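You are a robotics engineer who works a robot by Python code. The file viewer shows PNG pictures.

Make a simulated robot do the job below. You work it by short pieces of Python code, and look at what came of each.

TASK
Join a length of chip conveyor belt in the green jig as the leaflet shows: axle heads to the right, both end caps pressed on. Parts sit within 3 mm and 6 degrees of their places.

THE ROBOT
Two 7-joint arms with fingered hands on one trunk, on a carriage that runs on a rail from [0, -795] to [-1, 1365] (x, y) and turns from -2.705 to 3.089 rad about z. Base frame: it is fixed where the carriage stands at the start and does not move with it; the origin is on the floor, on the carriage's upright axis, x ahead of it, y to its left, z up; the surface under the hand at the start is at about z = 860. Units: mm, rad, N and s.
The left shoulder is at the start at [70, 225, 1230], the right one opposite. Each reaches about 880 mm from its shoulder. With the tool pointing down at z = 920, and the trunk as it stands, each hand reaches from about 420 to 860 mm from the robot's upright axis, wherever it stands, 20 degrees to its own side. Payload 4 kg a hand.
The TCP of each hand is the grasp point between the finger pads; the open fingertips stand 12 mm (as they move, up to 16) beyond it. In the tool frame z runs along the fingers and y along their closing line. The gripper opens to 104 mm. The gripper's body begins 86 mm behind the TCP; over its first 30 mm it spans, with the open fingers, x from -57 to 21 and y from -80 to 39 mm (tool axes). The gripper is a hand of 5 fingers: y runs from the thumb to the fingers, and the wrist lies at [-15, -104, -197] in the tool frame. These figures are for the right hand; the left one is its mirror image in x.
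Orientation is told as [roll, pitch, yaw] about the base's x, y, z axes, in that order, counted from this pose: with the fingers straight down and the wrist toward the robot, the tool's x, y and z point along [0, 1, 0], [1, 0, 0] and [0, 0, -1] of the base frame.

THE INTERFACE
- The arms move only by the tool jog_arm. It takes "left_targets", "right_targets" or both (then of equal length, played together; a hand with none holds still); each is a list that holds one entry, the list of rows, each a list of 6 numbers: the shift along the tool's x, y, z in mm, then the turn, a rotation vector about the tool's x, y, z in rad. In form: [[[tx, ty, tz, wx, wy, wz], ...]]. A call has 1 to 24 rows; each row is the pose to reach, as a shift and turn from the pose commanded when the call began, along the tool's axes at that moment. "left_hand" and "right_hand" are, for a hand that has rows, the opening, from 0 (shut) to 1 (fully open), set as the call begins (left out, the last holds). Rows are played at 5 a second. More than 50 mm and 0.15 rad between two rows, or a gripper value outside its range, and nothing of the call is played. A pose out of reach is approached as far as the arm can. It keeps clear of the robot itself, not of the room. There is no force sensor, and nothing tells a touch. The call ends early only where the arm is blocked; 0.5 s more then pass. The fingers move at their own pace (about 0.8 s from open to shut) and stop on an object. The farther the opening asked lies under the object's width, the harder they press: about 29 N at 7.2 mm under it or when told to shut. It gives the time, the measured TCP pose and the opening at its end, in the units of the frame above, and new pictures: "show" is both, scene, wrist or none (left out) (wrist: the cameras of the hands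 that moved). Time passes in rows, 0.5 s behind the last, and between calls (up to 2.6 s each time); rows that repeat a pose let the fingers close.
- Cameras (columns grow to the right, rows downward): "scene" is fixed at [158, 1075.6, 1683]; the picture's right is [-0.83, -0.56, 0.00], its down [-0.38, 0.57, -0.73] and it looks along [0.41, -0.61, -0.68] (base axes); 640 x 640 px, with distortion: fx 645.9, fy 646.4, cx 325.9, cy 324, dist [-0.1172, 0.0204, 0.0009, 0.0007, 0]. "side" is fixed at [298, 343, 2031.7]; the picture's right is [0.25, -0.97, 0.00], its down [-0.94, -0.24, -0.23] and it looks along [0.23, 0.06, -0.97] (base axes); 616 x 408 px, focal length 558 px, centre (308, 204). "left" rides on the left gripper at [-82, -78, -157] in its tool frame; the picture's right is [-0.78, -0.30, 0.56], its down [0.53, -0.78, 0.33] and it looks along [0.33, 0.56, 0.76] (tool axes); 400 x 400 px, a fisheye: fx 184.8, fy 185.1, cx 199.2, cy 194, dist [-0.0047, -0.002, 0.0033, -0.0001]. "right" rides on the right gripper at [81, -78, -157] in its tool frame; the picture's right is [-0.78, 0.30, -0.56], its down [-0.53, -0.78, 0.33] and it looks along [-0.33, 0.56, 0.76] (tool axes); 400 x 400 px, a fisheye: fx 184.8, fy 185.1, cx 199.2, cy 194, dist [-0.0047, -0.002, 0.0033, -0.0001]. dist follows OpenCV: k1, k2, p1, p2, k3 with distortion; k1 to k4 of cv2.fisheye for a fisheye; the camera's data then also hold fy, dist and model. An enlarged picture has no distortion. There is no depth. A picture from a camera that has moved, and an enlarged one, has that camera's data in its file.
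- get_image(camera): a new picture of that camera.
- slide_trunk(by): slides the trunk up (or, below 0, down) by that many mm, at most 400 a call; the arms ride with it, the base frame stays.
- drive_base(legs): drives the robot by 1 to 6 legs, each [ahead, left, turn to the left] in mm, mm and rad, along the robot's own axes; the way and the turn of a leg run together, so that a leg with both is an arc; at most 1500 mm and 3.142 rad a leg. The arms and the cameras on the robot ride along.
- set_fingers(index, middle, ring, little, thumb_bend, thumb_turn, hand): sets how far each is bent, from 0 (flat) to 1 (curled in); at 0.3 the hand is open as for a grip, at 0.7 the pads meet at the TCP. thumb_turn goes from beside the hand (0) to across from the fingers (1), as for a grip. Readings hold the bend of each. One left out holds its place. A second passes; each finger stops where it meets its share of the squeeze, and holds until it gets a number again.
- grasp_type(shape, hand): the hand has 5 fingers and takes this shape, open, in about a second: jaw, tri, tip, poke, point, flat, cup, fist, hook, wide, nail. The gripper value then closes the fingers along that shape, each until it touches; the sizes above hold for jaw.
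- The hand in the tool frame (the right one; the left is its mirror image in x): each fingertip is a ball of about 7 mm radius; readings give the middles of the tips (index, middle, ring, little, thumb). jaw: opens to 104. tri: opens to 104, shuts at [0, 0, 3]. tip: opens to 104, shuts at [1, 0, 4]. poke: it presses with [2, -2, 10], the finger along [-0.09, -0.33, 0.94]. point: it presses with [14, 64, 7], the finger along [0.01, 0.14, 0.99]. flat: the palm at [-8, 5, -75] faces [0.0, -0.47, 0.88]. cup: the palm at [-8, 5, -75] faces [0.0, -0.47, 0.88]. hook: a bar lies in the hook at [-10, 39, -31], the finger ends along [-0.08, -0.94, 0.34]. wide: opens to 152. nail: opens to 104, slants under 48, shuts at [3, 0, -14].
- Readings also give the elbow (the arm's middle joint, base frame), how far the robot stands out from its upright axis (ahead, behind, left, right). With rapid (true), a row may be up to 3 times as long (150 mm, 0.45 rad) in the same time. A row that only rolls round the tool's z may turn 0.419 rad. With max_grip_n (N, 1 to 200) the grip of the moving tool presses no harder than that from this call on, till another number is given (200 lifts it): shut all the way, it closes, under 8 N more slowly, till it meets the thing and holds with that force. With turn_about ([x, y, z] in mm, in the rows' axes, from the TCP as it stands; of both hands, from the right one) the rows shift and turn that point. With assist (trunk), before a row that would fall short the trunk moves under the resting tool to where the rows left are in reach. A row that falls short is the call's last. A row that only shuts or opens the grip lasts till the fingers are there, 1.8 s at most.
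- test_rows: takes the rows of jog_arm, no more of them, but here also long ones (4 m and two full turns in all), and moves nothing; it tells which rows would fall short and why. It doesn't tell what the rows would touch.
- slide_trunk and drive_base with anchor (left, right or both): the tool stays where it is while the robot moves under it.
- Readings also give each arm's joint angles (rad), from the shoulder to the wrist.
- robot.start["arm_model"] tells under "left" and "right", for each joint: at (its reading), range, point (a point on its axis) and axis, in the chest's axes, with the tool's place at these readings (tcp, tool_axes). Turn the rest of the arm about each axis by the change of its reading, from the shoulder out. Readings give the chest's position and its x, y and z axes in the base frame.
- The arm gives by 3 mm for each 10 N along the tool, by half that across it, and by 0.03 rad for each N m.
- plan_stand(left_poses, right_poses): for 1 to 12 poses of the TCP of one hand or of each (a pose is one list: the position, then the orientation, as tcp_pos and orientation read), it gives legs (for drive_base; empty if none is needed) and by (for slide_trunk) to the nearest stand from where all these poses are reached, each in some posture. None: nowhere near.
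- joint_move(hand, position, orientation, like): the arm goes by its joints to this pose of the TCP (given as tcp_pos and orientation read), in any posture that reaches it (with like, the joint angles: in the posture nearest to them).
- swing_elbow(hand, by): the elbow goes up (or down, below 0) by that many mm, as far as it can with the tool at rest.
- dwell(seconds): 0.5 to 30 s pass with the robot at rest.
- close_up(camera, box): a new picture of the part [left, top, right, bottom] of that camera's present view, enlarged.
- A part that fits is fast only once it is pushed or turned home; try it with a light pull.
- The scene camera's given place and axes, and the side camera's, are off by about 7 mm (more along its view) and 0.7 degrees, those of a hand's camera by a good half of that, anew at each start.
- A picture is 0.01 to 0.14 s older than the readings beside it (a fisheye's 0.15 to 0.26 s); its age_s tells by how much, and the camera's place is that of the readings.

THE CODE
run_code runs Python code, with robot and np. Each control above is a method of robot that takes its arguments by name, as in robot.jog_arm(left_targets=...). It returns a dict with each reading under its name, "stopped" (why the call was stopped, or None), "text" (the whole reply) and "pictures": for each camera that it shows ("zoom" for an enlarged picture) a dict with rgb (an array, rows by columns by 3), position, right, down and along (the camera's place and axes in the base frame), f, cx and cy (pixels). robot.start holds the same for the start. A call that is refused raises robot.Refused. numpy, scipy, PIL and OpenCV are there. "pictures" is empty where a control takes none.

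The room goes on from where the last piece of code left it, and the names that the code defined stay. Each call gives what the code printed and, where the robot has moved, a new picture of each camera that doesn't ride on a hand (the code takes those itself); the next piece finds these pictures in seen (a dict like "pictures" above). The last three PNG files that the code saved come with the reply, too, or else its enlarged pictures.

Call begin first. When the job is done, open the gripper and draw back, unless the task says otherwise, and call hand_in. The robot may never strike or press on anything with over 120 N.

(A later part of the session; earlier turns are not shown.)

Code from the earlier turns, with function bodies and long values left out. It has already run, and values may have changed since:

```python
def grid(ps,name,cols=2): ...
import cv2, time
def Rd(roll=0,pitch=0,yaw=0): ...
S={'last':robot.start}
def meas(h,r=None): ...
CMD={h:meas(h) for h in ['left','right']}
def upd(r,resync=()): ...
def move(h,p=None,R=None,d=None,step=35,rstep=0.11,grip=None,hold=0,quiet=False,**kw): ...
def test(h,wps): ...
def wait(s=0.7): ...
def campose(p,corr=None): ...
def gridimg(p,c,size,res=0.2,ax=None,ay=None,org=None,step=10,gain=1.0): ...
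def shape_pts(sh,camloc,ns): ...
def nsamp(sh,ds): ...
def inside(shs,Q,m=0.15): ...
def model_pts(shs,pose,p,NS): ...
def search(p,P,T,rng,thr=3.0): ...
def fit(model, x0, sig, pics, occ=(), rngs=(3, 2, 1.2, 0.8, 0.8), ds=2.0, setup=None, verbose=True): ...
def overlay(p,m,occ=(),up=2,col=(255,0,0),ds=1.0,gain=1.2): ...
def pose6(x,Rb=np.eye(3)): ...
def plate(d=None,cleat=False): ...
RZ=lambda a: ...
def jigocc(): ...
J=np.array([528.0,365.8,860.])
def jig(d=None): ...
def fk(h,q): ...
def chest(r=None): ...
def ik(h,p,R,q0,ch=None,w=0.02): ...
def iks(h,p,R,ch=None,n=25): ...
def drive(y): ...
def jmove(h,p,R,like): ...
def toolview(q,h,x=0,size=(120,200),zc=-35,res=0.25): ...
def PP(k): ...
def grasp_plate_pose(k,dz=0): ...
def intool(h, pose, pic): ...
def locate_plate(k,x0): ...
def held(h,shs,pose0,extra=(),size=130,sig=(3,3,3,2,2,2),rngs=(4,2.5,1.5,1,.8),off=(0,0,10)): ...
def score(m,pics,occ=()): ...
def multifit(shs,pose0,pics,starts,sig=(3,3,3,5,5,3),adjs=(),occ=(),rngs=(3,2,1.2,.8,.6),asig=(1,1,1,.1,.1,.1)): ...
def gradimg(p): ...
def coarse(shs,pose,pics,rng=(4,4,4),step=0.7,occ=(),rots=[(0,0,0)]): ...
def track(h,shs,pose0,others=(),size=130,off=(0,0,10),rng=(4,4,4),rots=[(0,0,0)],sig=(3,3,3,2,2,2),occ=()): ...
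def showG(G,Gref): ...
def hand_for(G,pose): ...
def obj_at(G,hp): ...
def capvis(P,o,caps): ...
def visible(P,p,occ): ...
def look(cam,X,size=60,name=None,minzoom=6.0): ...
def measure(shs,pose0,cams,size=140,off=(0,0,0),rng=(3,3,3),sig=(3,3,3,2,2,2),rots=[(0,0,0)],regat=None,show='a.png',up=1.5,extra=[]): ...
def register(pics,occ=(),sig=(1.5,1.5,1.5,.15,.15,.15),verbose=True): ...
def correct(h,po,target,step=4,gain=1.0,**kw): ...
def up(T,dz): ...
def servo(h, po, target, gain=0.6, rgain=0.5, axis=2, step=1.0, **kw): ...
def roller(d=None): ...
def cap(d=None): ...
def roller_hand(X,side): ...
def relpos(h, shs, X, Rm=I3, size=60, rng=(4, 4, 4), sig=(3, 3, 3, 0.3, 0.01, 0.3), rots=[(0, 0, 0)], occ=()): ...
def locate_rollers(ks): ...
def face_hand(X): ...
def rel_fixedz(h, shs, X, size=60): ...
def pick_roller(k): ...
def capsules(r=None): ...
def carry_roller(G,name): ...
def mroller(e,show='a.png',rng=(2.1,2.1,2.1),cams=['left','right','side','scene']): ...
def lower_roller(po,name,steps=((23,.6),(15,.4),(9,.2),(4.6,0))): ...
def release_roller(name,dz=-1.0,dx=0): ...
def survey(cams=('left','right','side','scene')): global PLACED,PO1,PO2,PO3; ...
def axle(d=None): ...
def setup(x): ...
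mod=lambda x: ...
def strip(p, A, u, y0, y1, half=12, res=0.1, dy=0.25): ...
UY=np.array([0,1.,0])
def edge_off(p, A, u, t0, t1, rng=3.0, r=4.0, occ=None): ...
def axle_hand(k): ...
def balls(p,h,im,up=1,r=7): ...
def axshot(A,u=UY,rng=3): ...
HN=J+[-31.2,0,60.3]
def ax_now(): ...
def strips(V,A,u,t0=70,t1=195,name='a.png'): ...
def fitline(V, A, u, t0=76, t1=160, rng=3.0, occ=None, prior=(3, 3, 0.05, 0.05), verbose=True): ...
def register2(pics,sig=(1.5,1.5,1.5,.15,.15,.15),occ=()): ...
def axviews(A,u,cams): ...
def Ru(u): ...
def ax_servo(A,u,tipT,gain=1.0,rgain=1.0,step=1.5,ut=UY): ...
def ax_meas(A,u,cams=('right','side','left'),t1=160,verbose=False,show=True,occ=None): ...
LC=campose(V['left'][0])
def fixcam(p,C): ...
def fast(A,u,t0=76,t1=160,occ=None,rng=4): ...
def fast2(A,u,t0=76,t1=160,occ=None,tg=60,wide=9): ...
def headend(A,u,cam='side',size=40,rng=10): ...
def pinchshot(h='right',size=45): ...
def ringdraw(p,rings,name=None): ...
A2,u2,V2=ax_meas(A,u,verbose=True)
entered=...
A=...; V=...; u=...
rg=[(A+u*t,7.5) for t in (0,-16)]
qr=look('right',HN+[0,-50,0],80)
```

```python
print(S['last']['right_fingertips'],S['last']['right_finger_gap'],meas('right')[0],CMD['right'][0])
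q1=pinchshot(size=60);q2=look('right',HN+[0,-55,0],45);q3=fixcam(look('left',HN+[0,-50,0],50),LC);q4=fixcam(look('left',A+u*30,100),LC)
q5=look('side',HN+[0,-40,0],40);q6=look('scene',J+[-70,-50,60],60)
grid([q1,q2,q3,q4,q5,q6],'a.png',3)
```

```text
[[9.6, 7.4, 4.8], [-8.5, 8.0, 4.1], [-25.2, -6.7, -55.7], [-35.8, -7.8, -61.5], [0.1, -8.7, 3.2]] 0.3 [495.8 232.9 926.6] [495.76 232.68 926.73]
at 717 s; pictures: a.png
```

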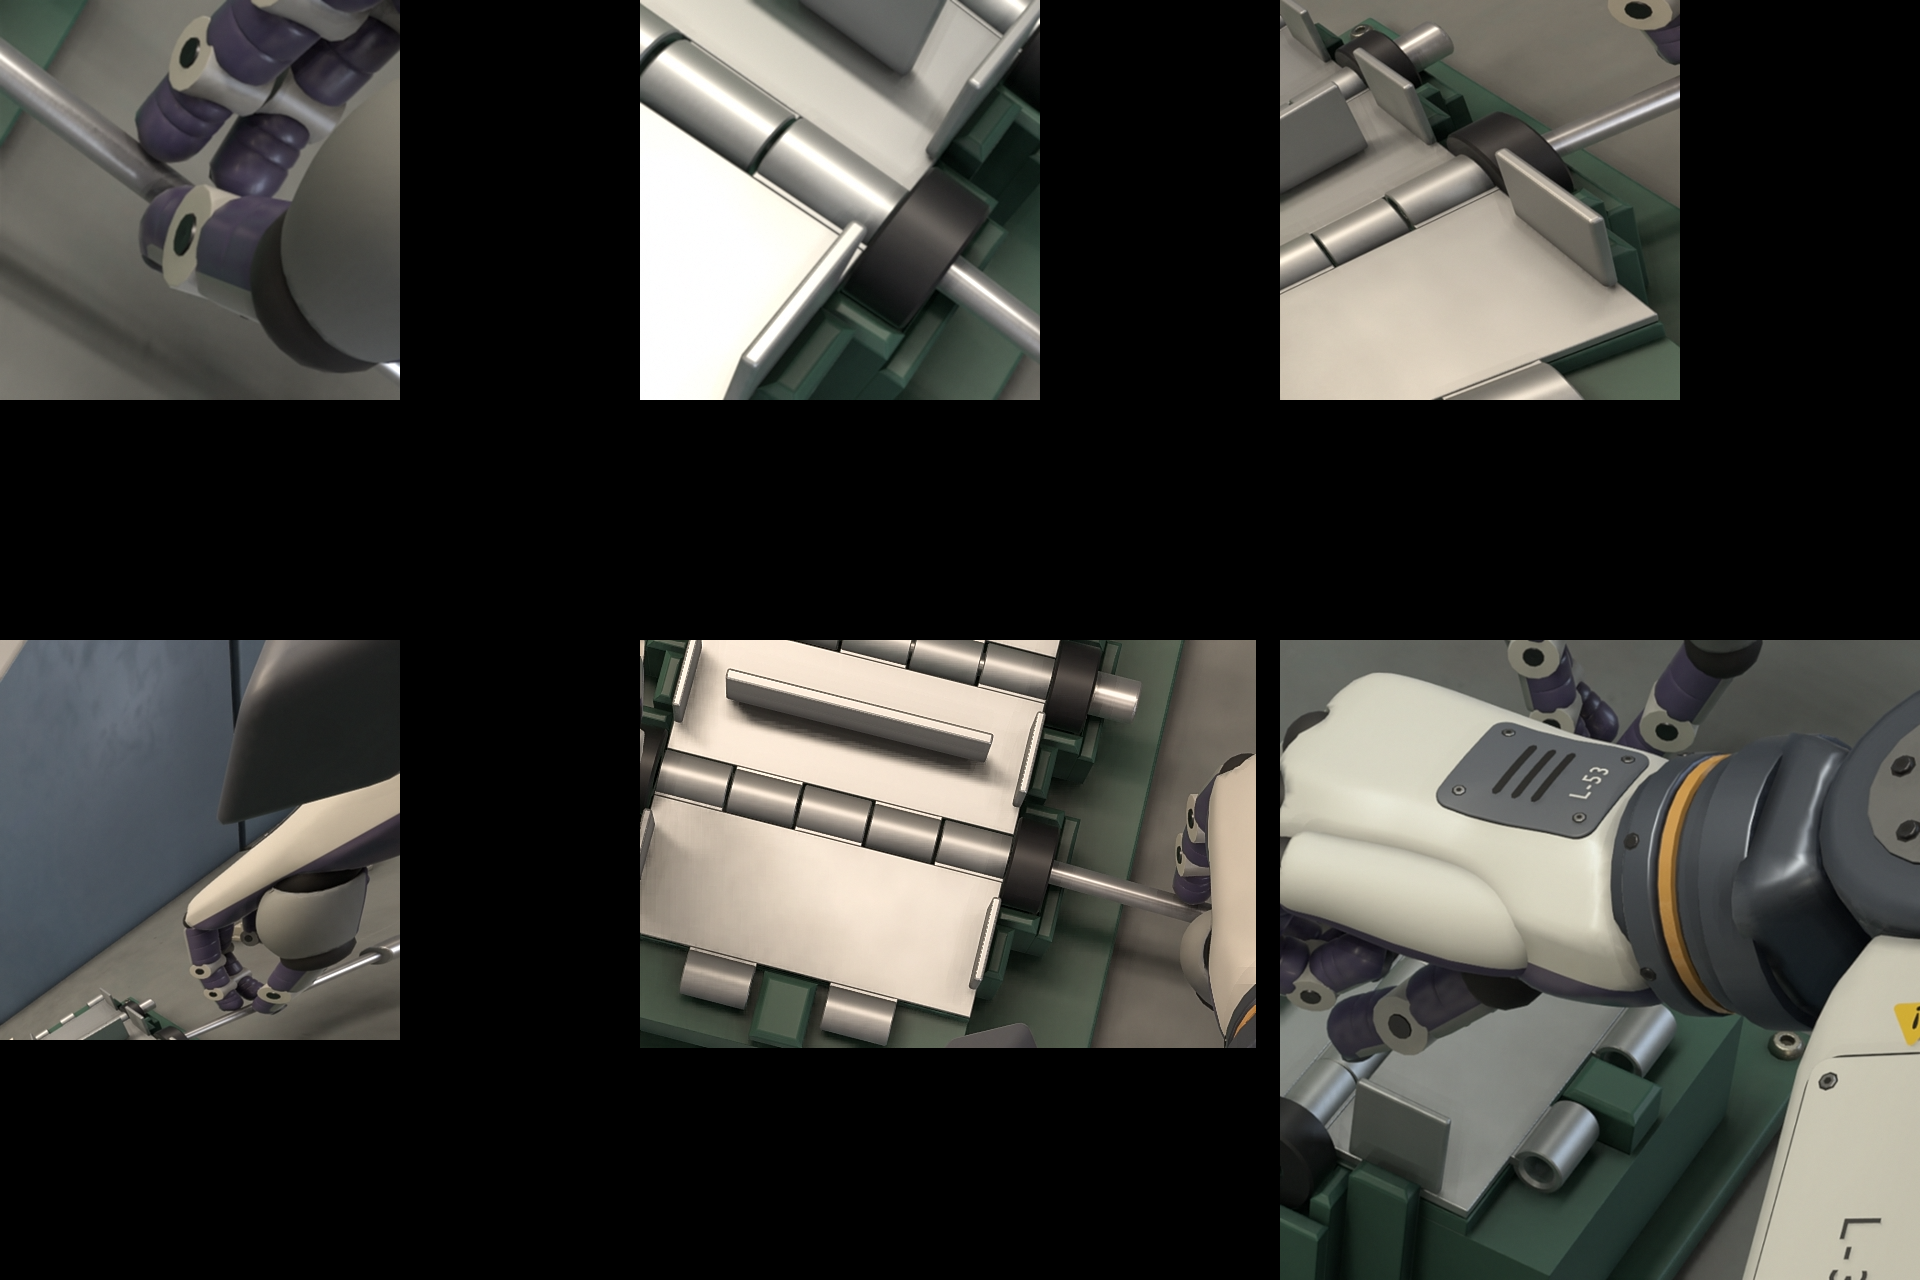

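```python
move('right',d=[0,0,12],step=3,quiet=True)
move('right',[HN[0],110,985],Rd(0,0,0),step=15,quiet=True)
upd(robot.grasp_type(shape='tip',hand='right'))
move('right',grip=0.3,hold=4,quiet=True);wait(.6)
A=A-u*12
V={'side':[look('side',A+u*75,60)],'left':[fixcam(look('left',A+u*100,105),LC)],'scene':[look('scene',A+u*20,60)]}
A,u=fitline(V,A,u,t0=5,t1=125,rng=3)
print('tip',A+u*165.3-J,np.degrees(u[[0,2]]),'head',A-u*8-J)
rg=[(A+u*t,7.5) for t in (0,-16)]+[(A+u*t,4) for t in (40,80,120)]
grid([ringdraw(V['side'][0],rg),ringdraw(V['left'][0],rg),ringdraw(V['scene'][0],rg),ringdraw(look('right',A,70),rg)],'a.png',2)
```

```text
side [ 0.01 -0.01 -0.03 -0.05  0.04  0.02  0.   -0.02 -0.03  0.05  2.83 -0.09 -0.  ]
    left [-0.05  0.03  0.01 -0.01 -0.04 -0.06  0.02 -0.   -0.03 -0.05  0.43]
    scene [0.09 0.06]
tip [-30.92 -40.8   62.27] [0.43 5.01] head [ -32.21 -213.43   47.12]
at 725 s; pictures: scene, side, a.png
```

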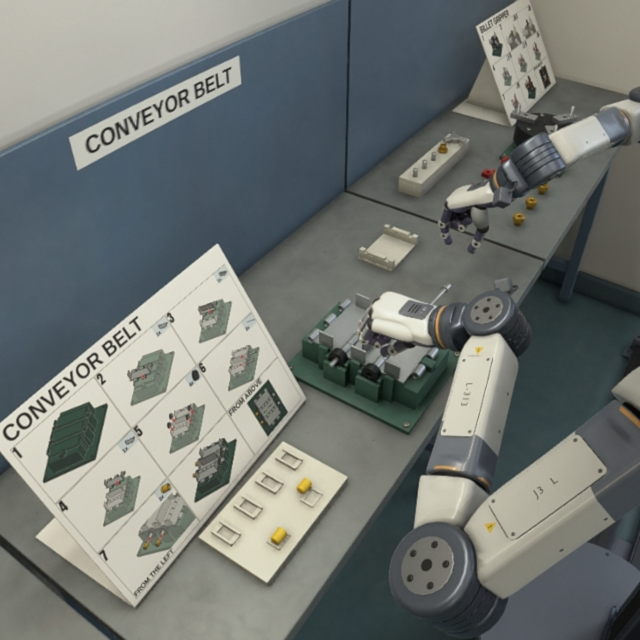

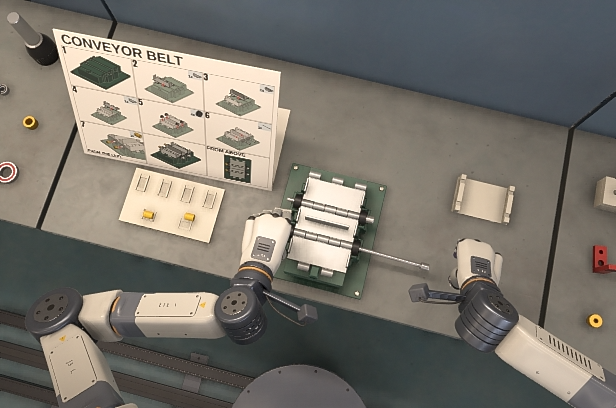

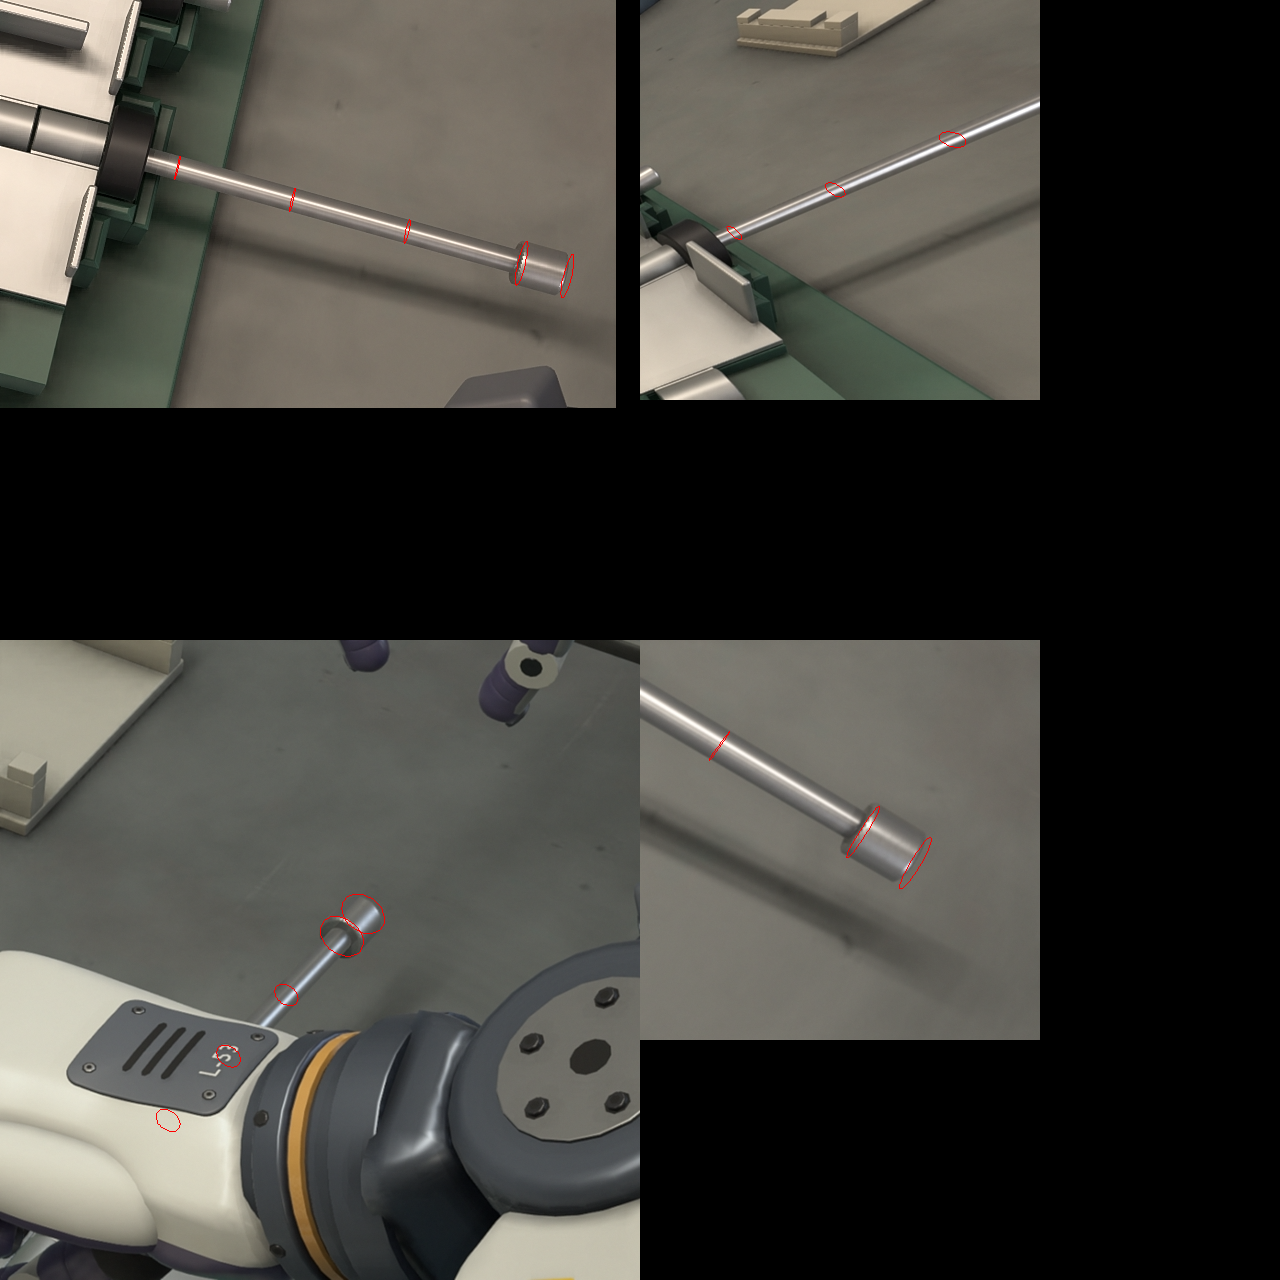

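```python
A=A+u*1.0
Hc=A-u*10;R5=Rd(4,0,0)
pt=Hc+[0.2,0,0]-R5@np.array([0,0,2.8])
move('right',pt+[0,0,22],R5,step=12,quiet=True)
move('right',pt,step=5);wait(.7)
dt,p=headend(A,u,cam='right',size=40,rng=4);print(dt)
rg=[(A+u*t,7.5) for t in (0,-16)]+[(A+u*t,4) for t in (40,80,120)]
q0=look('right',Hc,45);qc=look('scene',Hc,40)
grid([ringdraw(q0,rg),ringdraw(qc,rg)],'a.png',2)
```

```text
right pos [496.8 151.4 909. ] rpy [3.72 0.06 0.  ] err [ 0.81  0.23 -0.83] [-0.28  0.06  0.  ] gap 30.3
1.4000000000000767
at 728 s; pictures: scene, side, a.png
```

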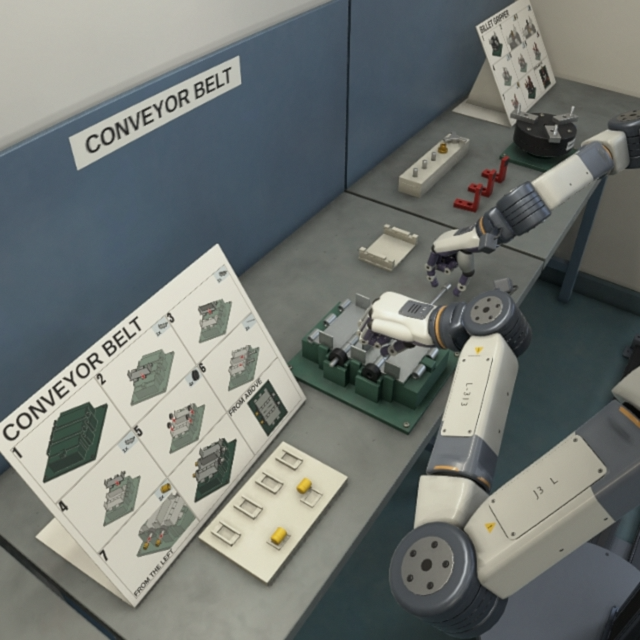

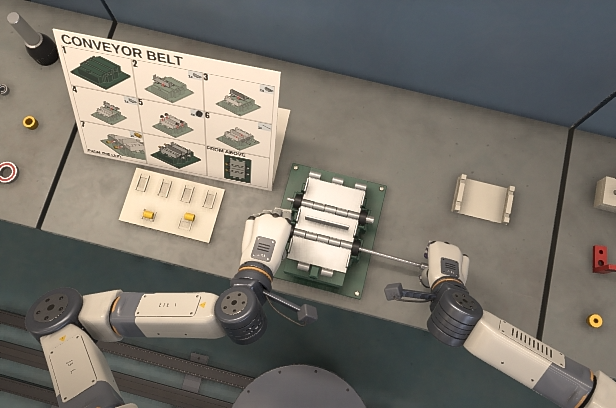

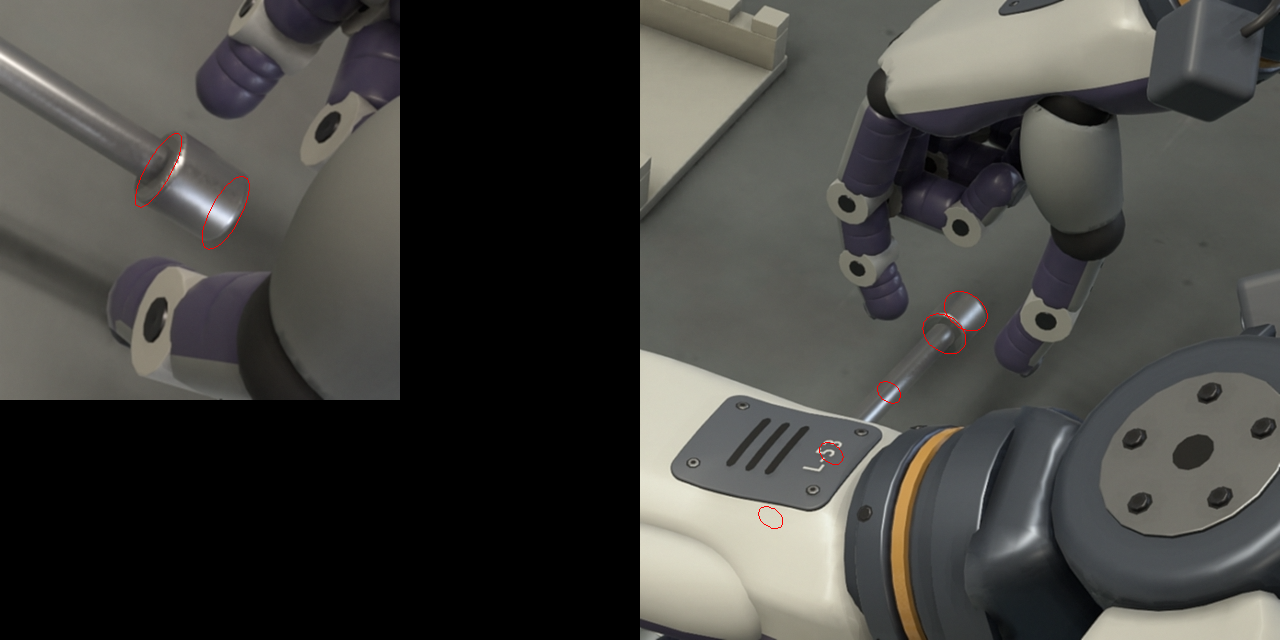

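```python
move('right',d=[0,0.8,0.2],grip=0.2,hold=3,quiet=True,max_grip_n=7);move('right',grip=0.09,hold=8,max_grip_n=7)
q0=pinchshot()
dz=HN[2]-Hc[2]
move('right',R=Rd(0,0,0),d=[HN[0]-Hc[0],-0.5,dz],step=2,rstep=0.02);wait(.7)
q1=pinchshot()
A=np.array([HN[0],A[1]-0.5,HN[2]]);u=UY.copy()
def lineV(A,u,t1=125):
    V={'side':[look('side',A+u*75,60)],'left':[fixcam(look('left',A+u*(t1-35),105),LC)]}
    A,u=fitline(V,A,u,t0=15,t1=t1,rng=3,verbose=False);print('tip',A+u*165.3-J,np.degrees(u[[0,2]]),'head',A-u*8-J);return A,u,V
A,u,V=lineV(A,u)
grid([q0,q1,V['left'][0],V['side'][0]],'a.png',2)
```

```text
right pos [496.5 153.9 910.1] rpy [3.72 0.06 0.  ] err [0.51 1.93 0.07] [-0.28  0.06  0.  ] gap 13.3
right pos [497.9 151.4 923.3] rpy [ 0.06  0.   -0.11] err [ 0.9  -0.07  0.01] [ 0.06 -0.   -0.11] gap 13.4
tip [-31.21 -39.68  58.31] [-0.64 -0.96] head [ -29.28 -212.94   61.2 ]
at 734 s; pictures: scene, side, a.png
```

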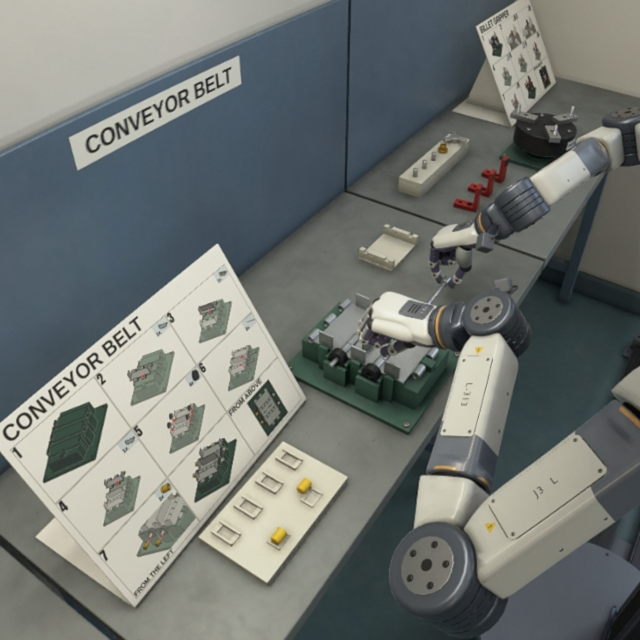

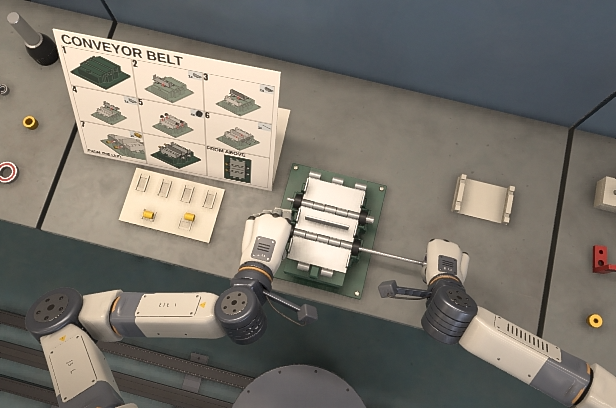

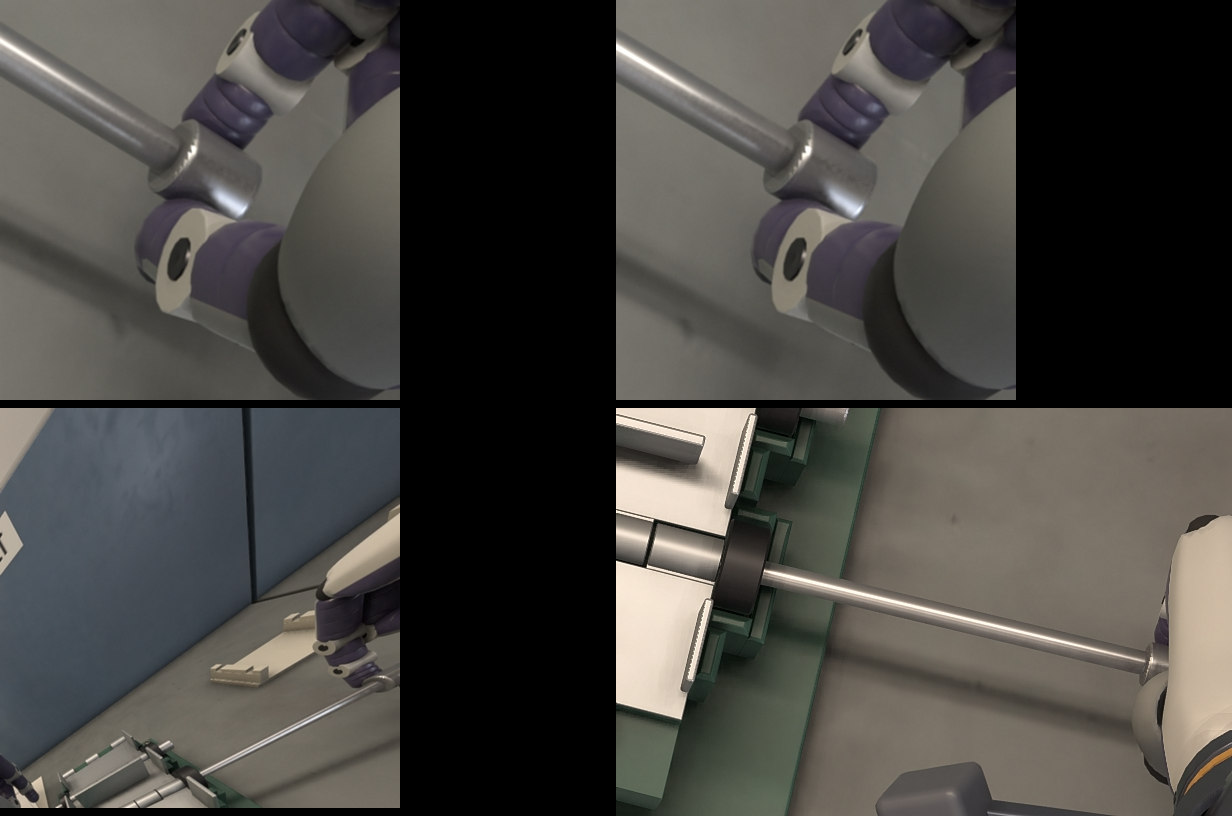

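```python
move('right',d=[-1.7,0,-0.9],quiet=True)
move('right',d=[0,12,0],step=1.5);wait(.7);q1=pinchshot()
A=np.array([HN[0],A[1]+12,HN[2]]);u=UY.copy()
A,u,V=lineV(A,u,t1=112)
grid([q0,q1,look('right',HN+[0,-50,0],60),look('side',HN+[0,-30,0],40)],'a.png',2)
```

```text
right pos [494.  164.5 923. ] rpy [ 0.06  0.   -0.11] err [-1.3   1.03  0.61] [ 0.06 -0.   -0.11] gap 13.1
tip [-30.78 -27.65  59.08] [ 0.48 -0.56] head [ -32.24 -200.93   60.78]
at 737 s; pictures: scene, side, a.png
```

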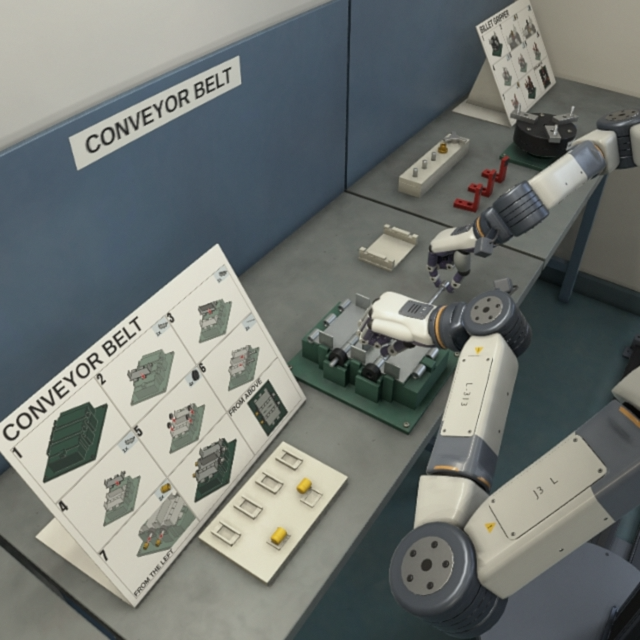

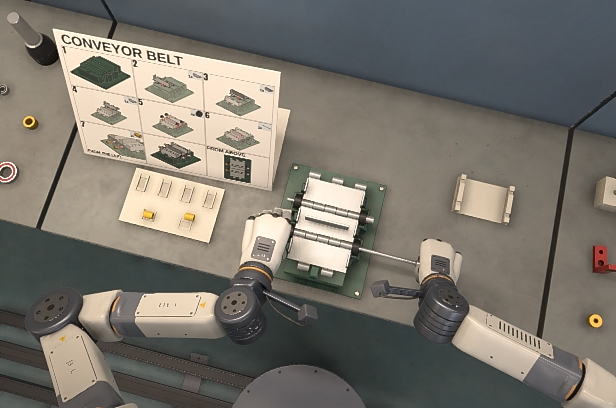

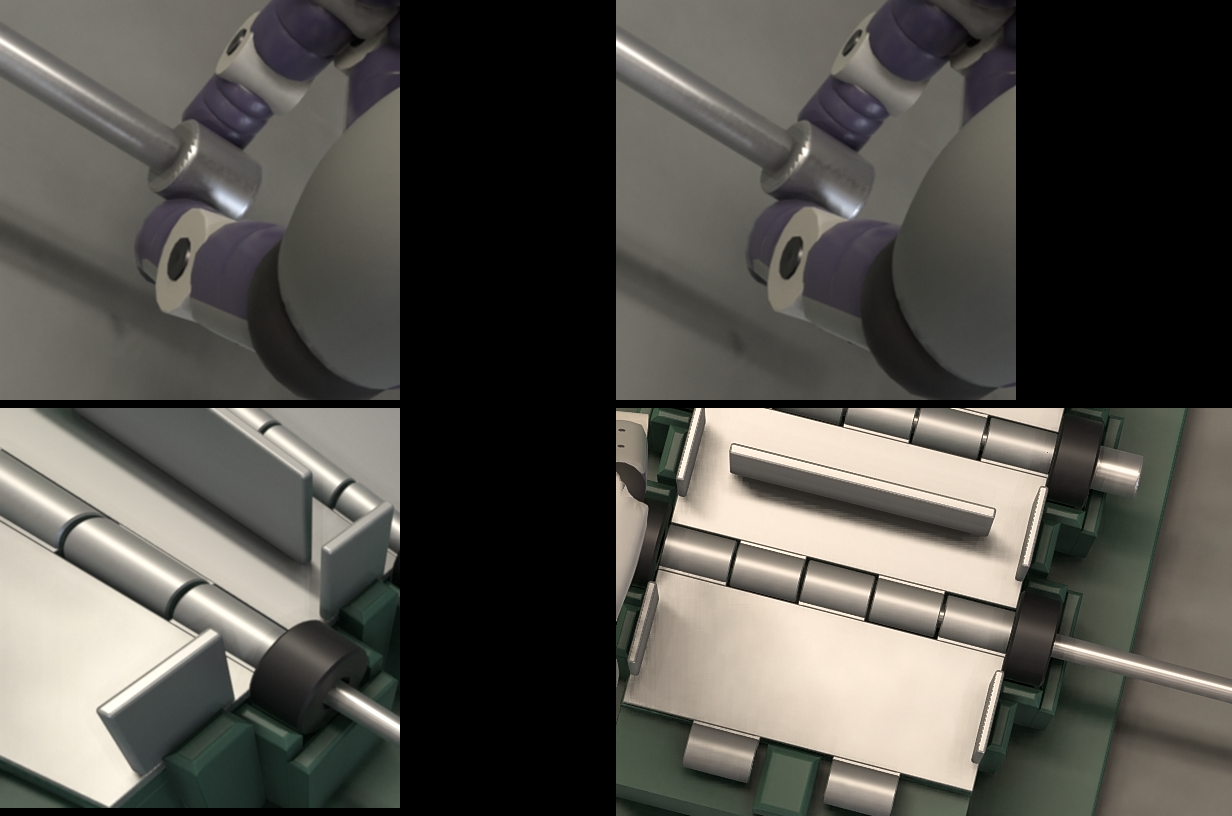

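```python
qs_=[]
move('right',d=[0.5,0,-0.3],quiet=True)
def gdiff(a,b):
    f=lambda p:cv2.GaussianBlur(p['rgb'][130:215,150:260].astype(np.float32).mean(2),(0,0),1.5)
    T=f(a)[12:-12,12:-12];r=cv2.matchTemplate(f(b),T,cv2.TM_CCOEFF_NORMED);i=np.unravel_index(r.argmax(),r.shape);return np.array(i)-12,r.max()
for k in range(3):
    move('right',d=[0,24,0],step=2);wait(.7);q=pinchshot();A[1]+=24;qs_.append(q)
    sh,cc=gdiff(q0,q);print(sh,cc,A[1]+165.3-J[1])
    if S['last']['right_finger_gap']<10 or np.abs(sh).max()>9 or cc<.7: break
grid(qs_+[look('side',HN+[0,-10,0],40)],'a.png',2)
```

```text
right pos [497.1 189.  920.9] rpy [ 0.06  0.   -0.11] err [ 1.3   1.53 -1.19] [ 0.06 -0.   -0.11] gap 13.1
[ 1 -4] 0.98266107 -3.6348330974419127
right pos [495.1 211.2 922.2] rpy [ 0.06  0.   -0.11] err [-0.7  -0.27  0.11] [ 0.06 -0.   -0.11] gap 11.6
[ 3 -2] 0.97582555 20.365166902558087
right pos [495.1 236.2 921.6] rpy [ 0.06  0.   -0.11] err [-0.7   0.73 -0.49] [ 0.06 -0.   -0.11] gap 11.6
[ 3 -2] 0.97566485 44.36516690255809
at 748 s; pictures: scene, side, a.png
```

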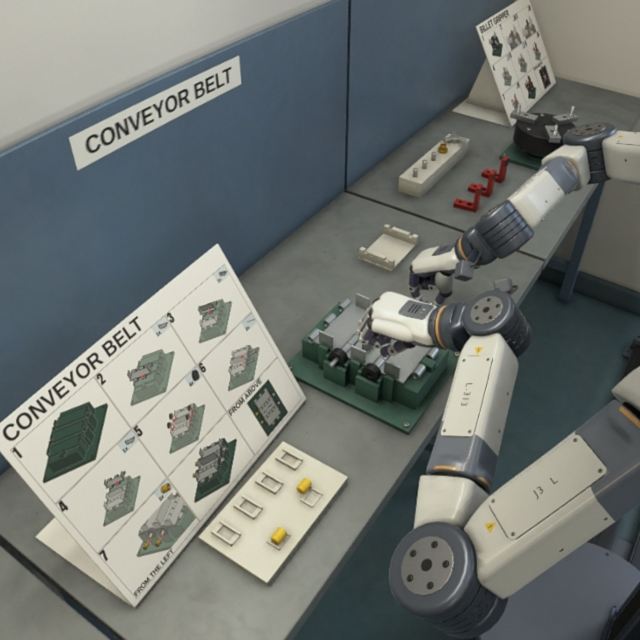

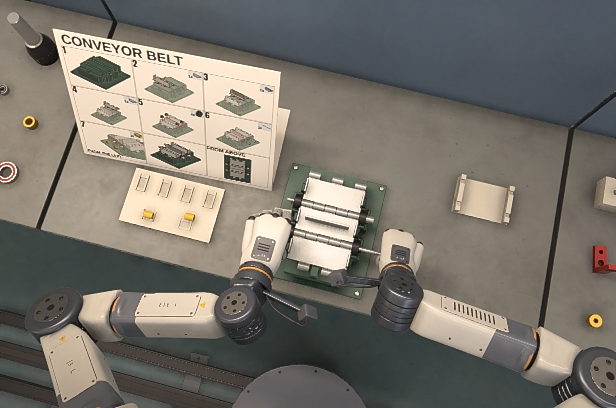

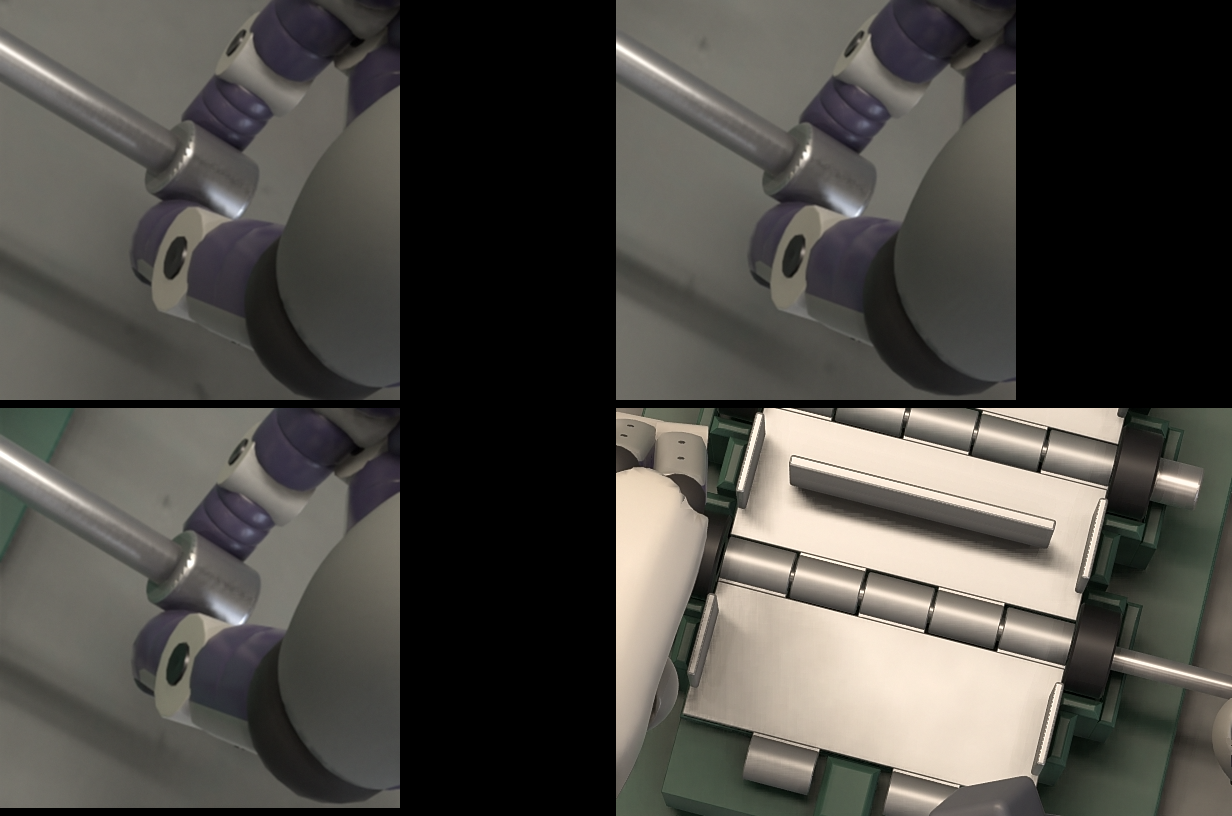

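```python
print(test('left',[(np.array([480,560,1010.]),Rd(0,-20,0)),(np.array([470,690,1000.]),Rd(0,0,0))]))
move('left',[480,560,1010],Rd(0,-20,0),quiet=True);move('left',[470,700,1000],Rd(0,0,0))
RLn=HN+[0,70,0]
c0=look('scene',RLn,50)
move('right',d=[0,20,0.2],step=1.5);wait(.7);q=pinchshot();A[1]+=20;print(gdiff(q0,q))
c1=look('scene',RLn,50)
grid([c0,c1,q],'a.png',3)
```

```text
every row is in reach
left fingertips at the last pose, as now bent (base frame): [[486.0, 691.0, 995.0], [464.0, 700.0, 1046.0], [461.0, 716.0, 1054.0], [460.0, 728.0, 1061.0], [449.0, 690.0, 996.0]]
{'stopped': None, 'text': 'every row is in reach\nleft fingertips at the last pose, as now bent (base frame): [[486.0, 691.0, 995.0], [464.0, 700.0, 1046.0], [461.0, 716.0, 1054.0], [460.0, 728.0, 1061.0], [449.0, 690.0, 996.0]]', 'every row is in reach': '', 'left fingertips at the last pose, as now bent (base frame)': [[486.0, 691.0, 995.0], [464.0, 700.0, 1046.0], [461.0, 716.0, 1054.0], [460.0, 728.0, 1061.0], [449.0, 690.0, 996.0]], 'pictures': {}}
left pos [466.  701.3 998. ] rpy [ 0.   -0.06  0.  ] err [-4.   1.3 -2. ] [-0.   -0.06  0.  ] gap 23.2
right pos [496.6 257.8 921.8] rpy [ 0.06  0.   -0.11] err [ 0.8   2.33 -0.49] [ 0.06 -0.   -0.11] gap 13.0
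(array([0, 0]), np.float32(0.975109))
at 755 s; pictures: scene, side, a.png
```

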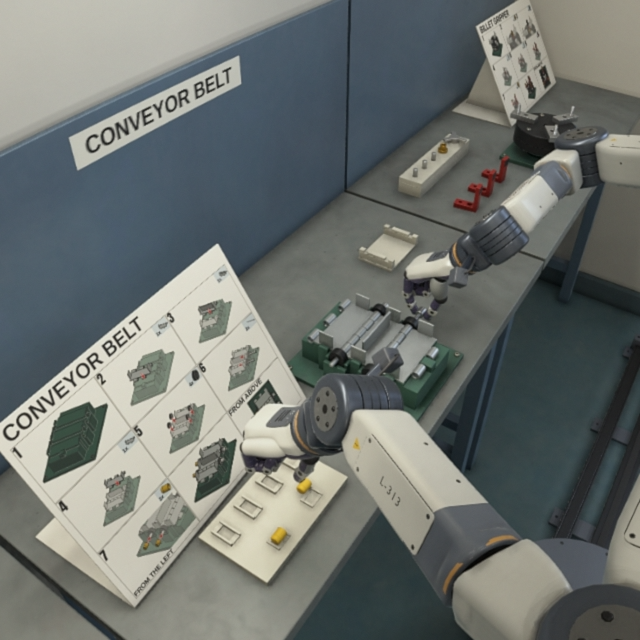

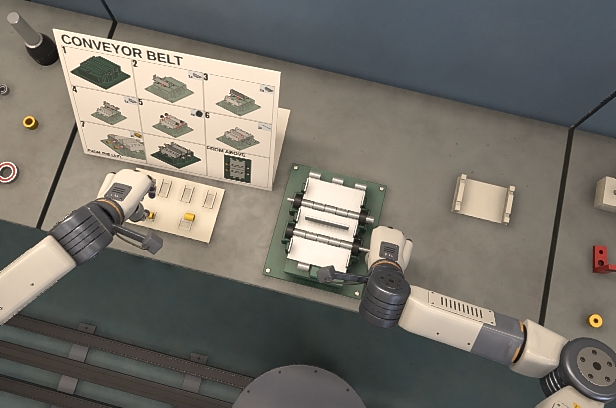

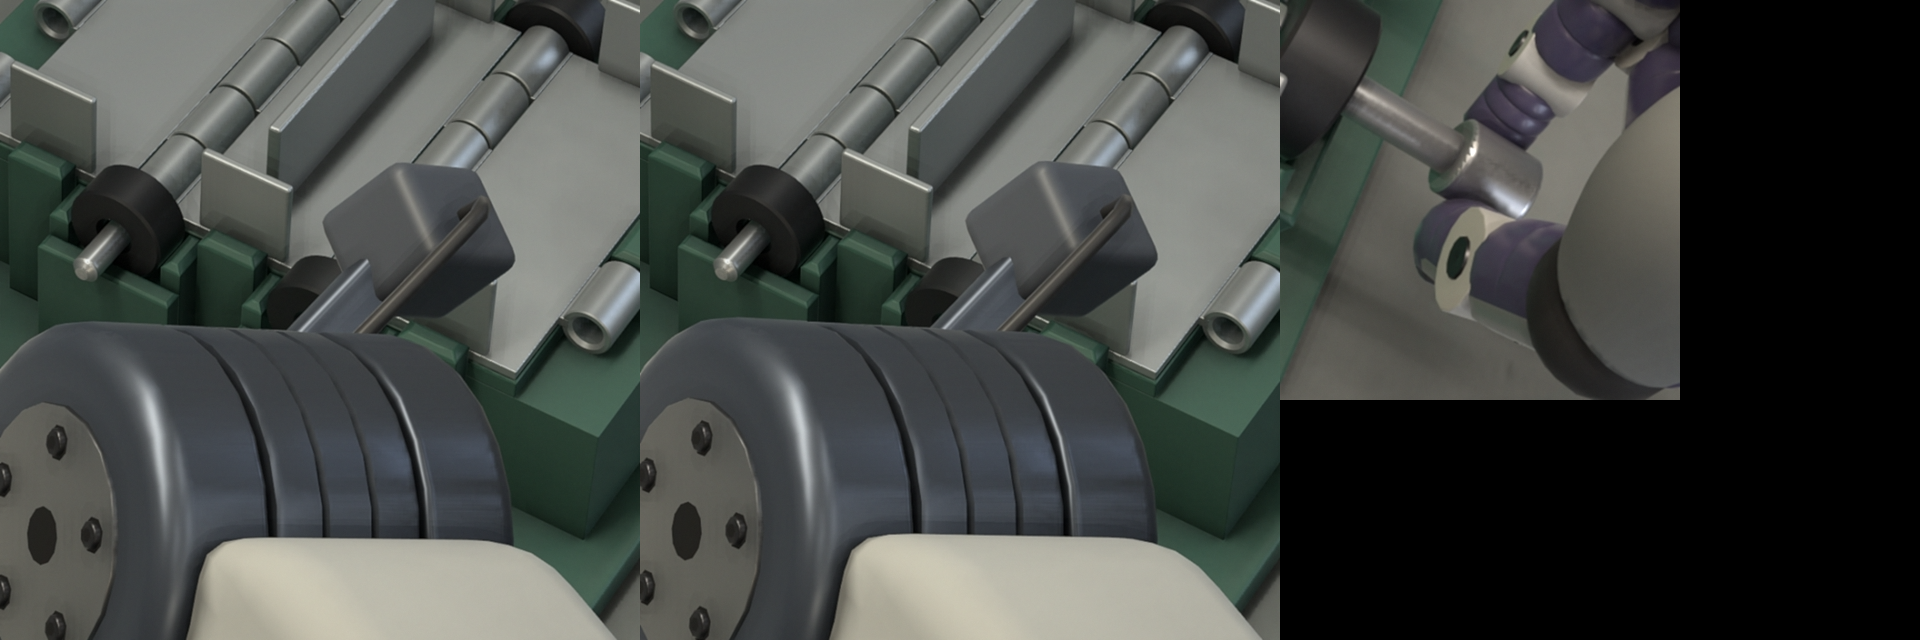

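```python
s0=look('side',RLn,40)
move('right',d=[0,18,0.0],step=1.5);wait(.7);q=pinchshot();A[1]+=18;print(gdiff(q0,q))
s1=look('side',RLn,40)
grid([s0,s1,q,look('left',RLn,60)],'a.png',2)
```

```text
right pos [495.6 273.2 921.7] rpy [ 0.06  0.   -0.11] err [-0.2  -0.27 -0.59] [ 0.06 -0.   -0.11] gap 12.5
(array([2, 1]), np.float32(0.95946866))
at 759 s; pictures: scene, side, a.png
```

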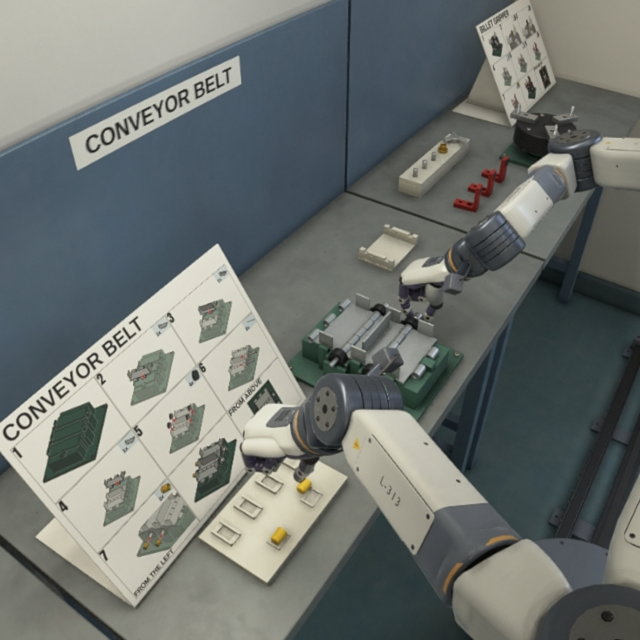

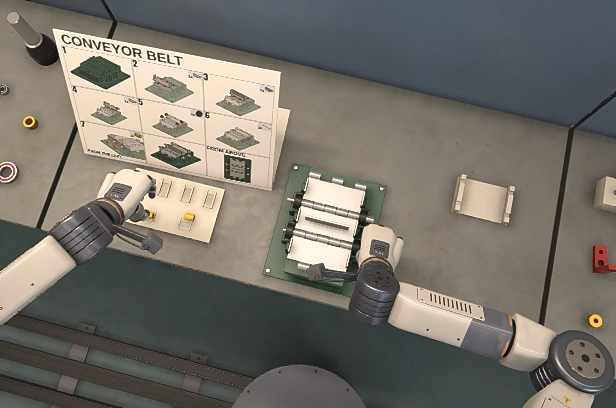

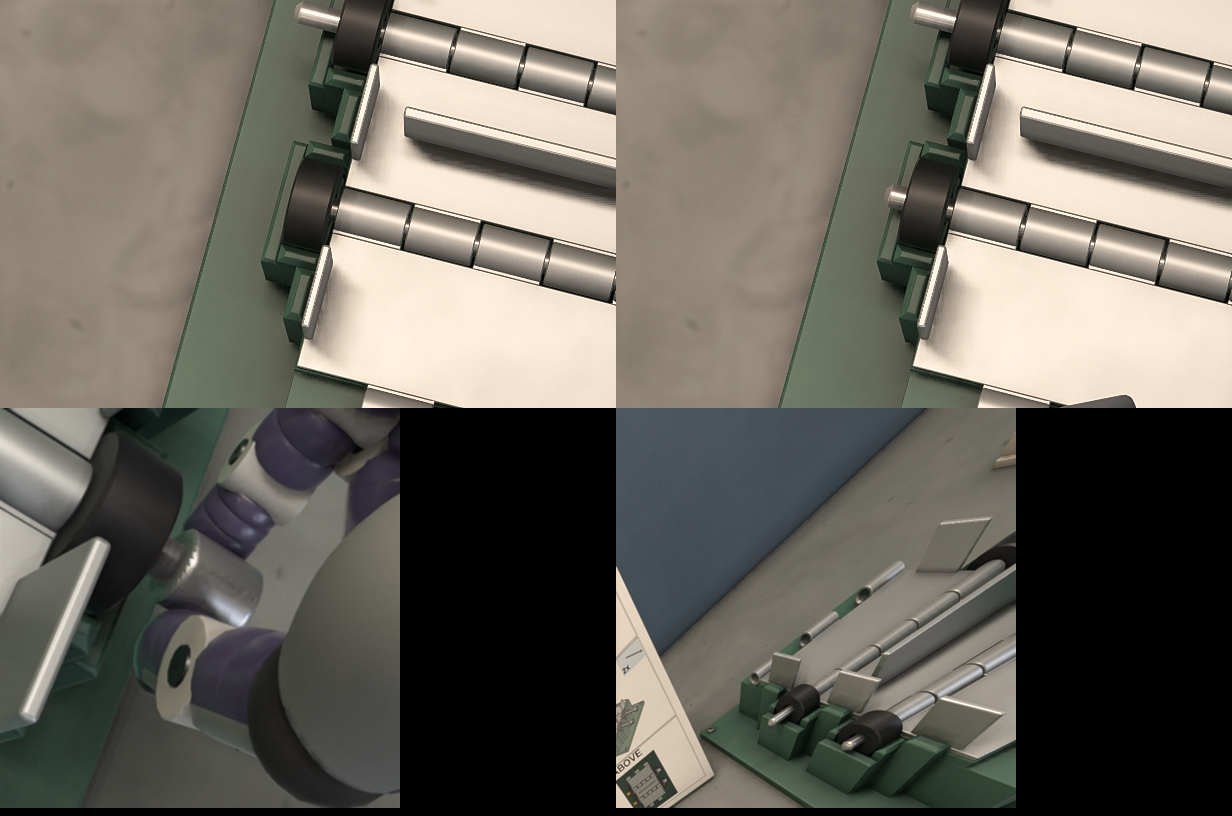

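```python
move('right',grip=0.24,hold=3,quiet=True)
move('right',d=[0,-28,0],step=6,quiet=True)
move('right',grip=0.0,hold=6,quiet=True,max_grip_n=15)
move('right',[HN[0]+0.3,258.5,HN[2]+3.5],step=3,quiet=True)
move('right',[HN[0]+0.3,267.3,HN[2]+3.5],step=1);wait(.7);q1=pinchshot()
move('right',d=[0,-12,0],step=4,quiet=True);wait(.5)
s1=look('side',J+[0,60,60],40)
C0=np.array([480,648,881.]);C1=np.array([463,732,881.])
grid([q1,s1,look('left',C0,50),look('scene',(C0+C1)/2,60),look('side',(C0+C1)/2,60)],'a.png',3)
```

```text
right pos [499.1 268.4 922.6] rpy [ 0.06  0.   -0.11] err [ 2.   1.1 -1.2] [ 0.06 -0.   -0.11] gap 0.1
at 770 s; pictures: scene, side, a.png
```

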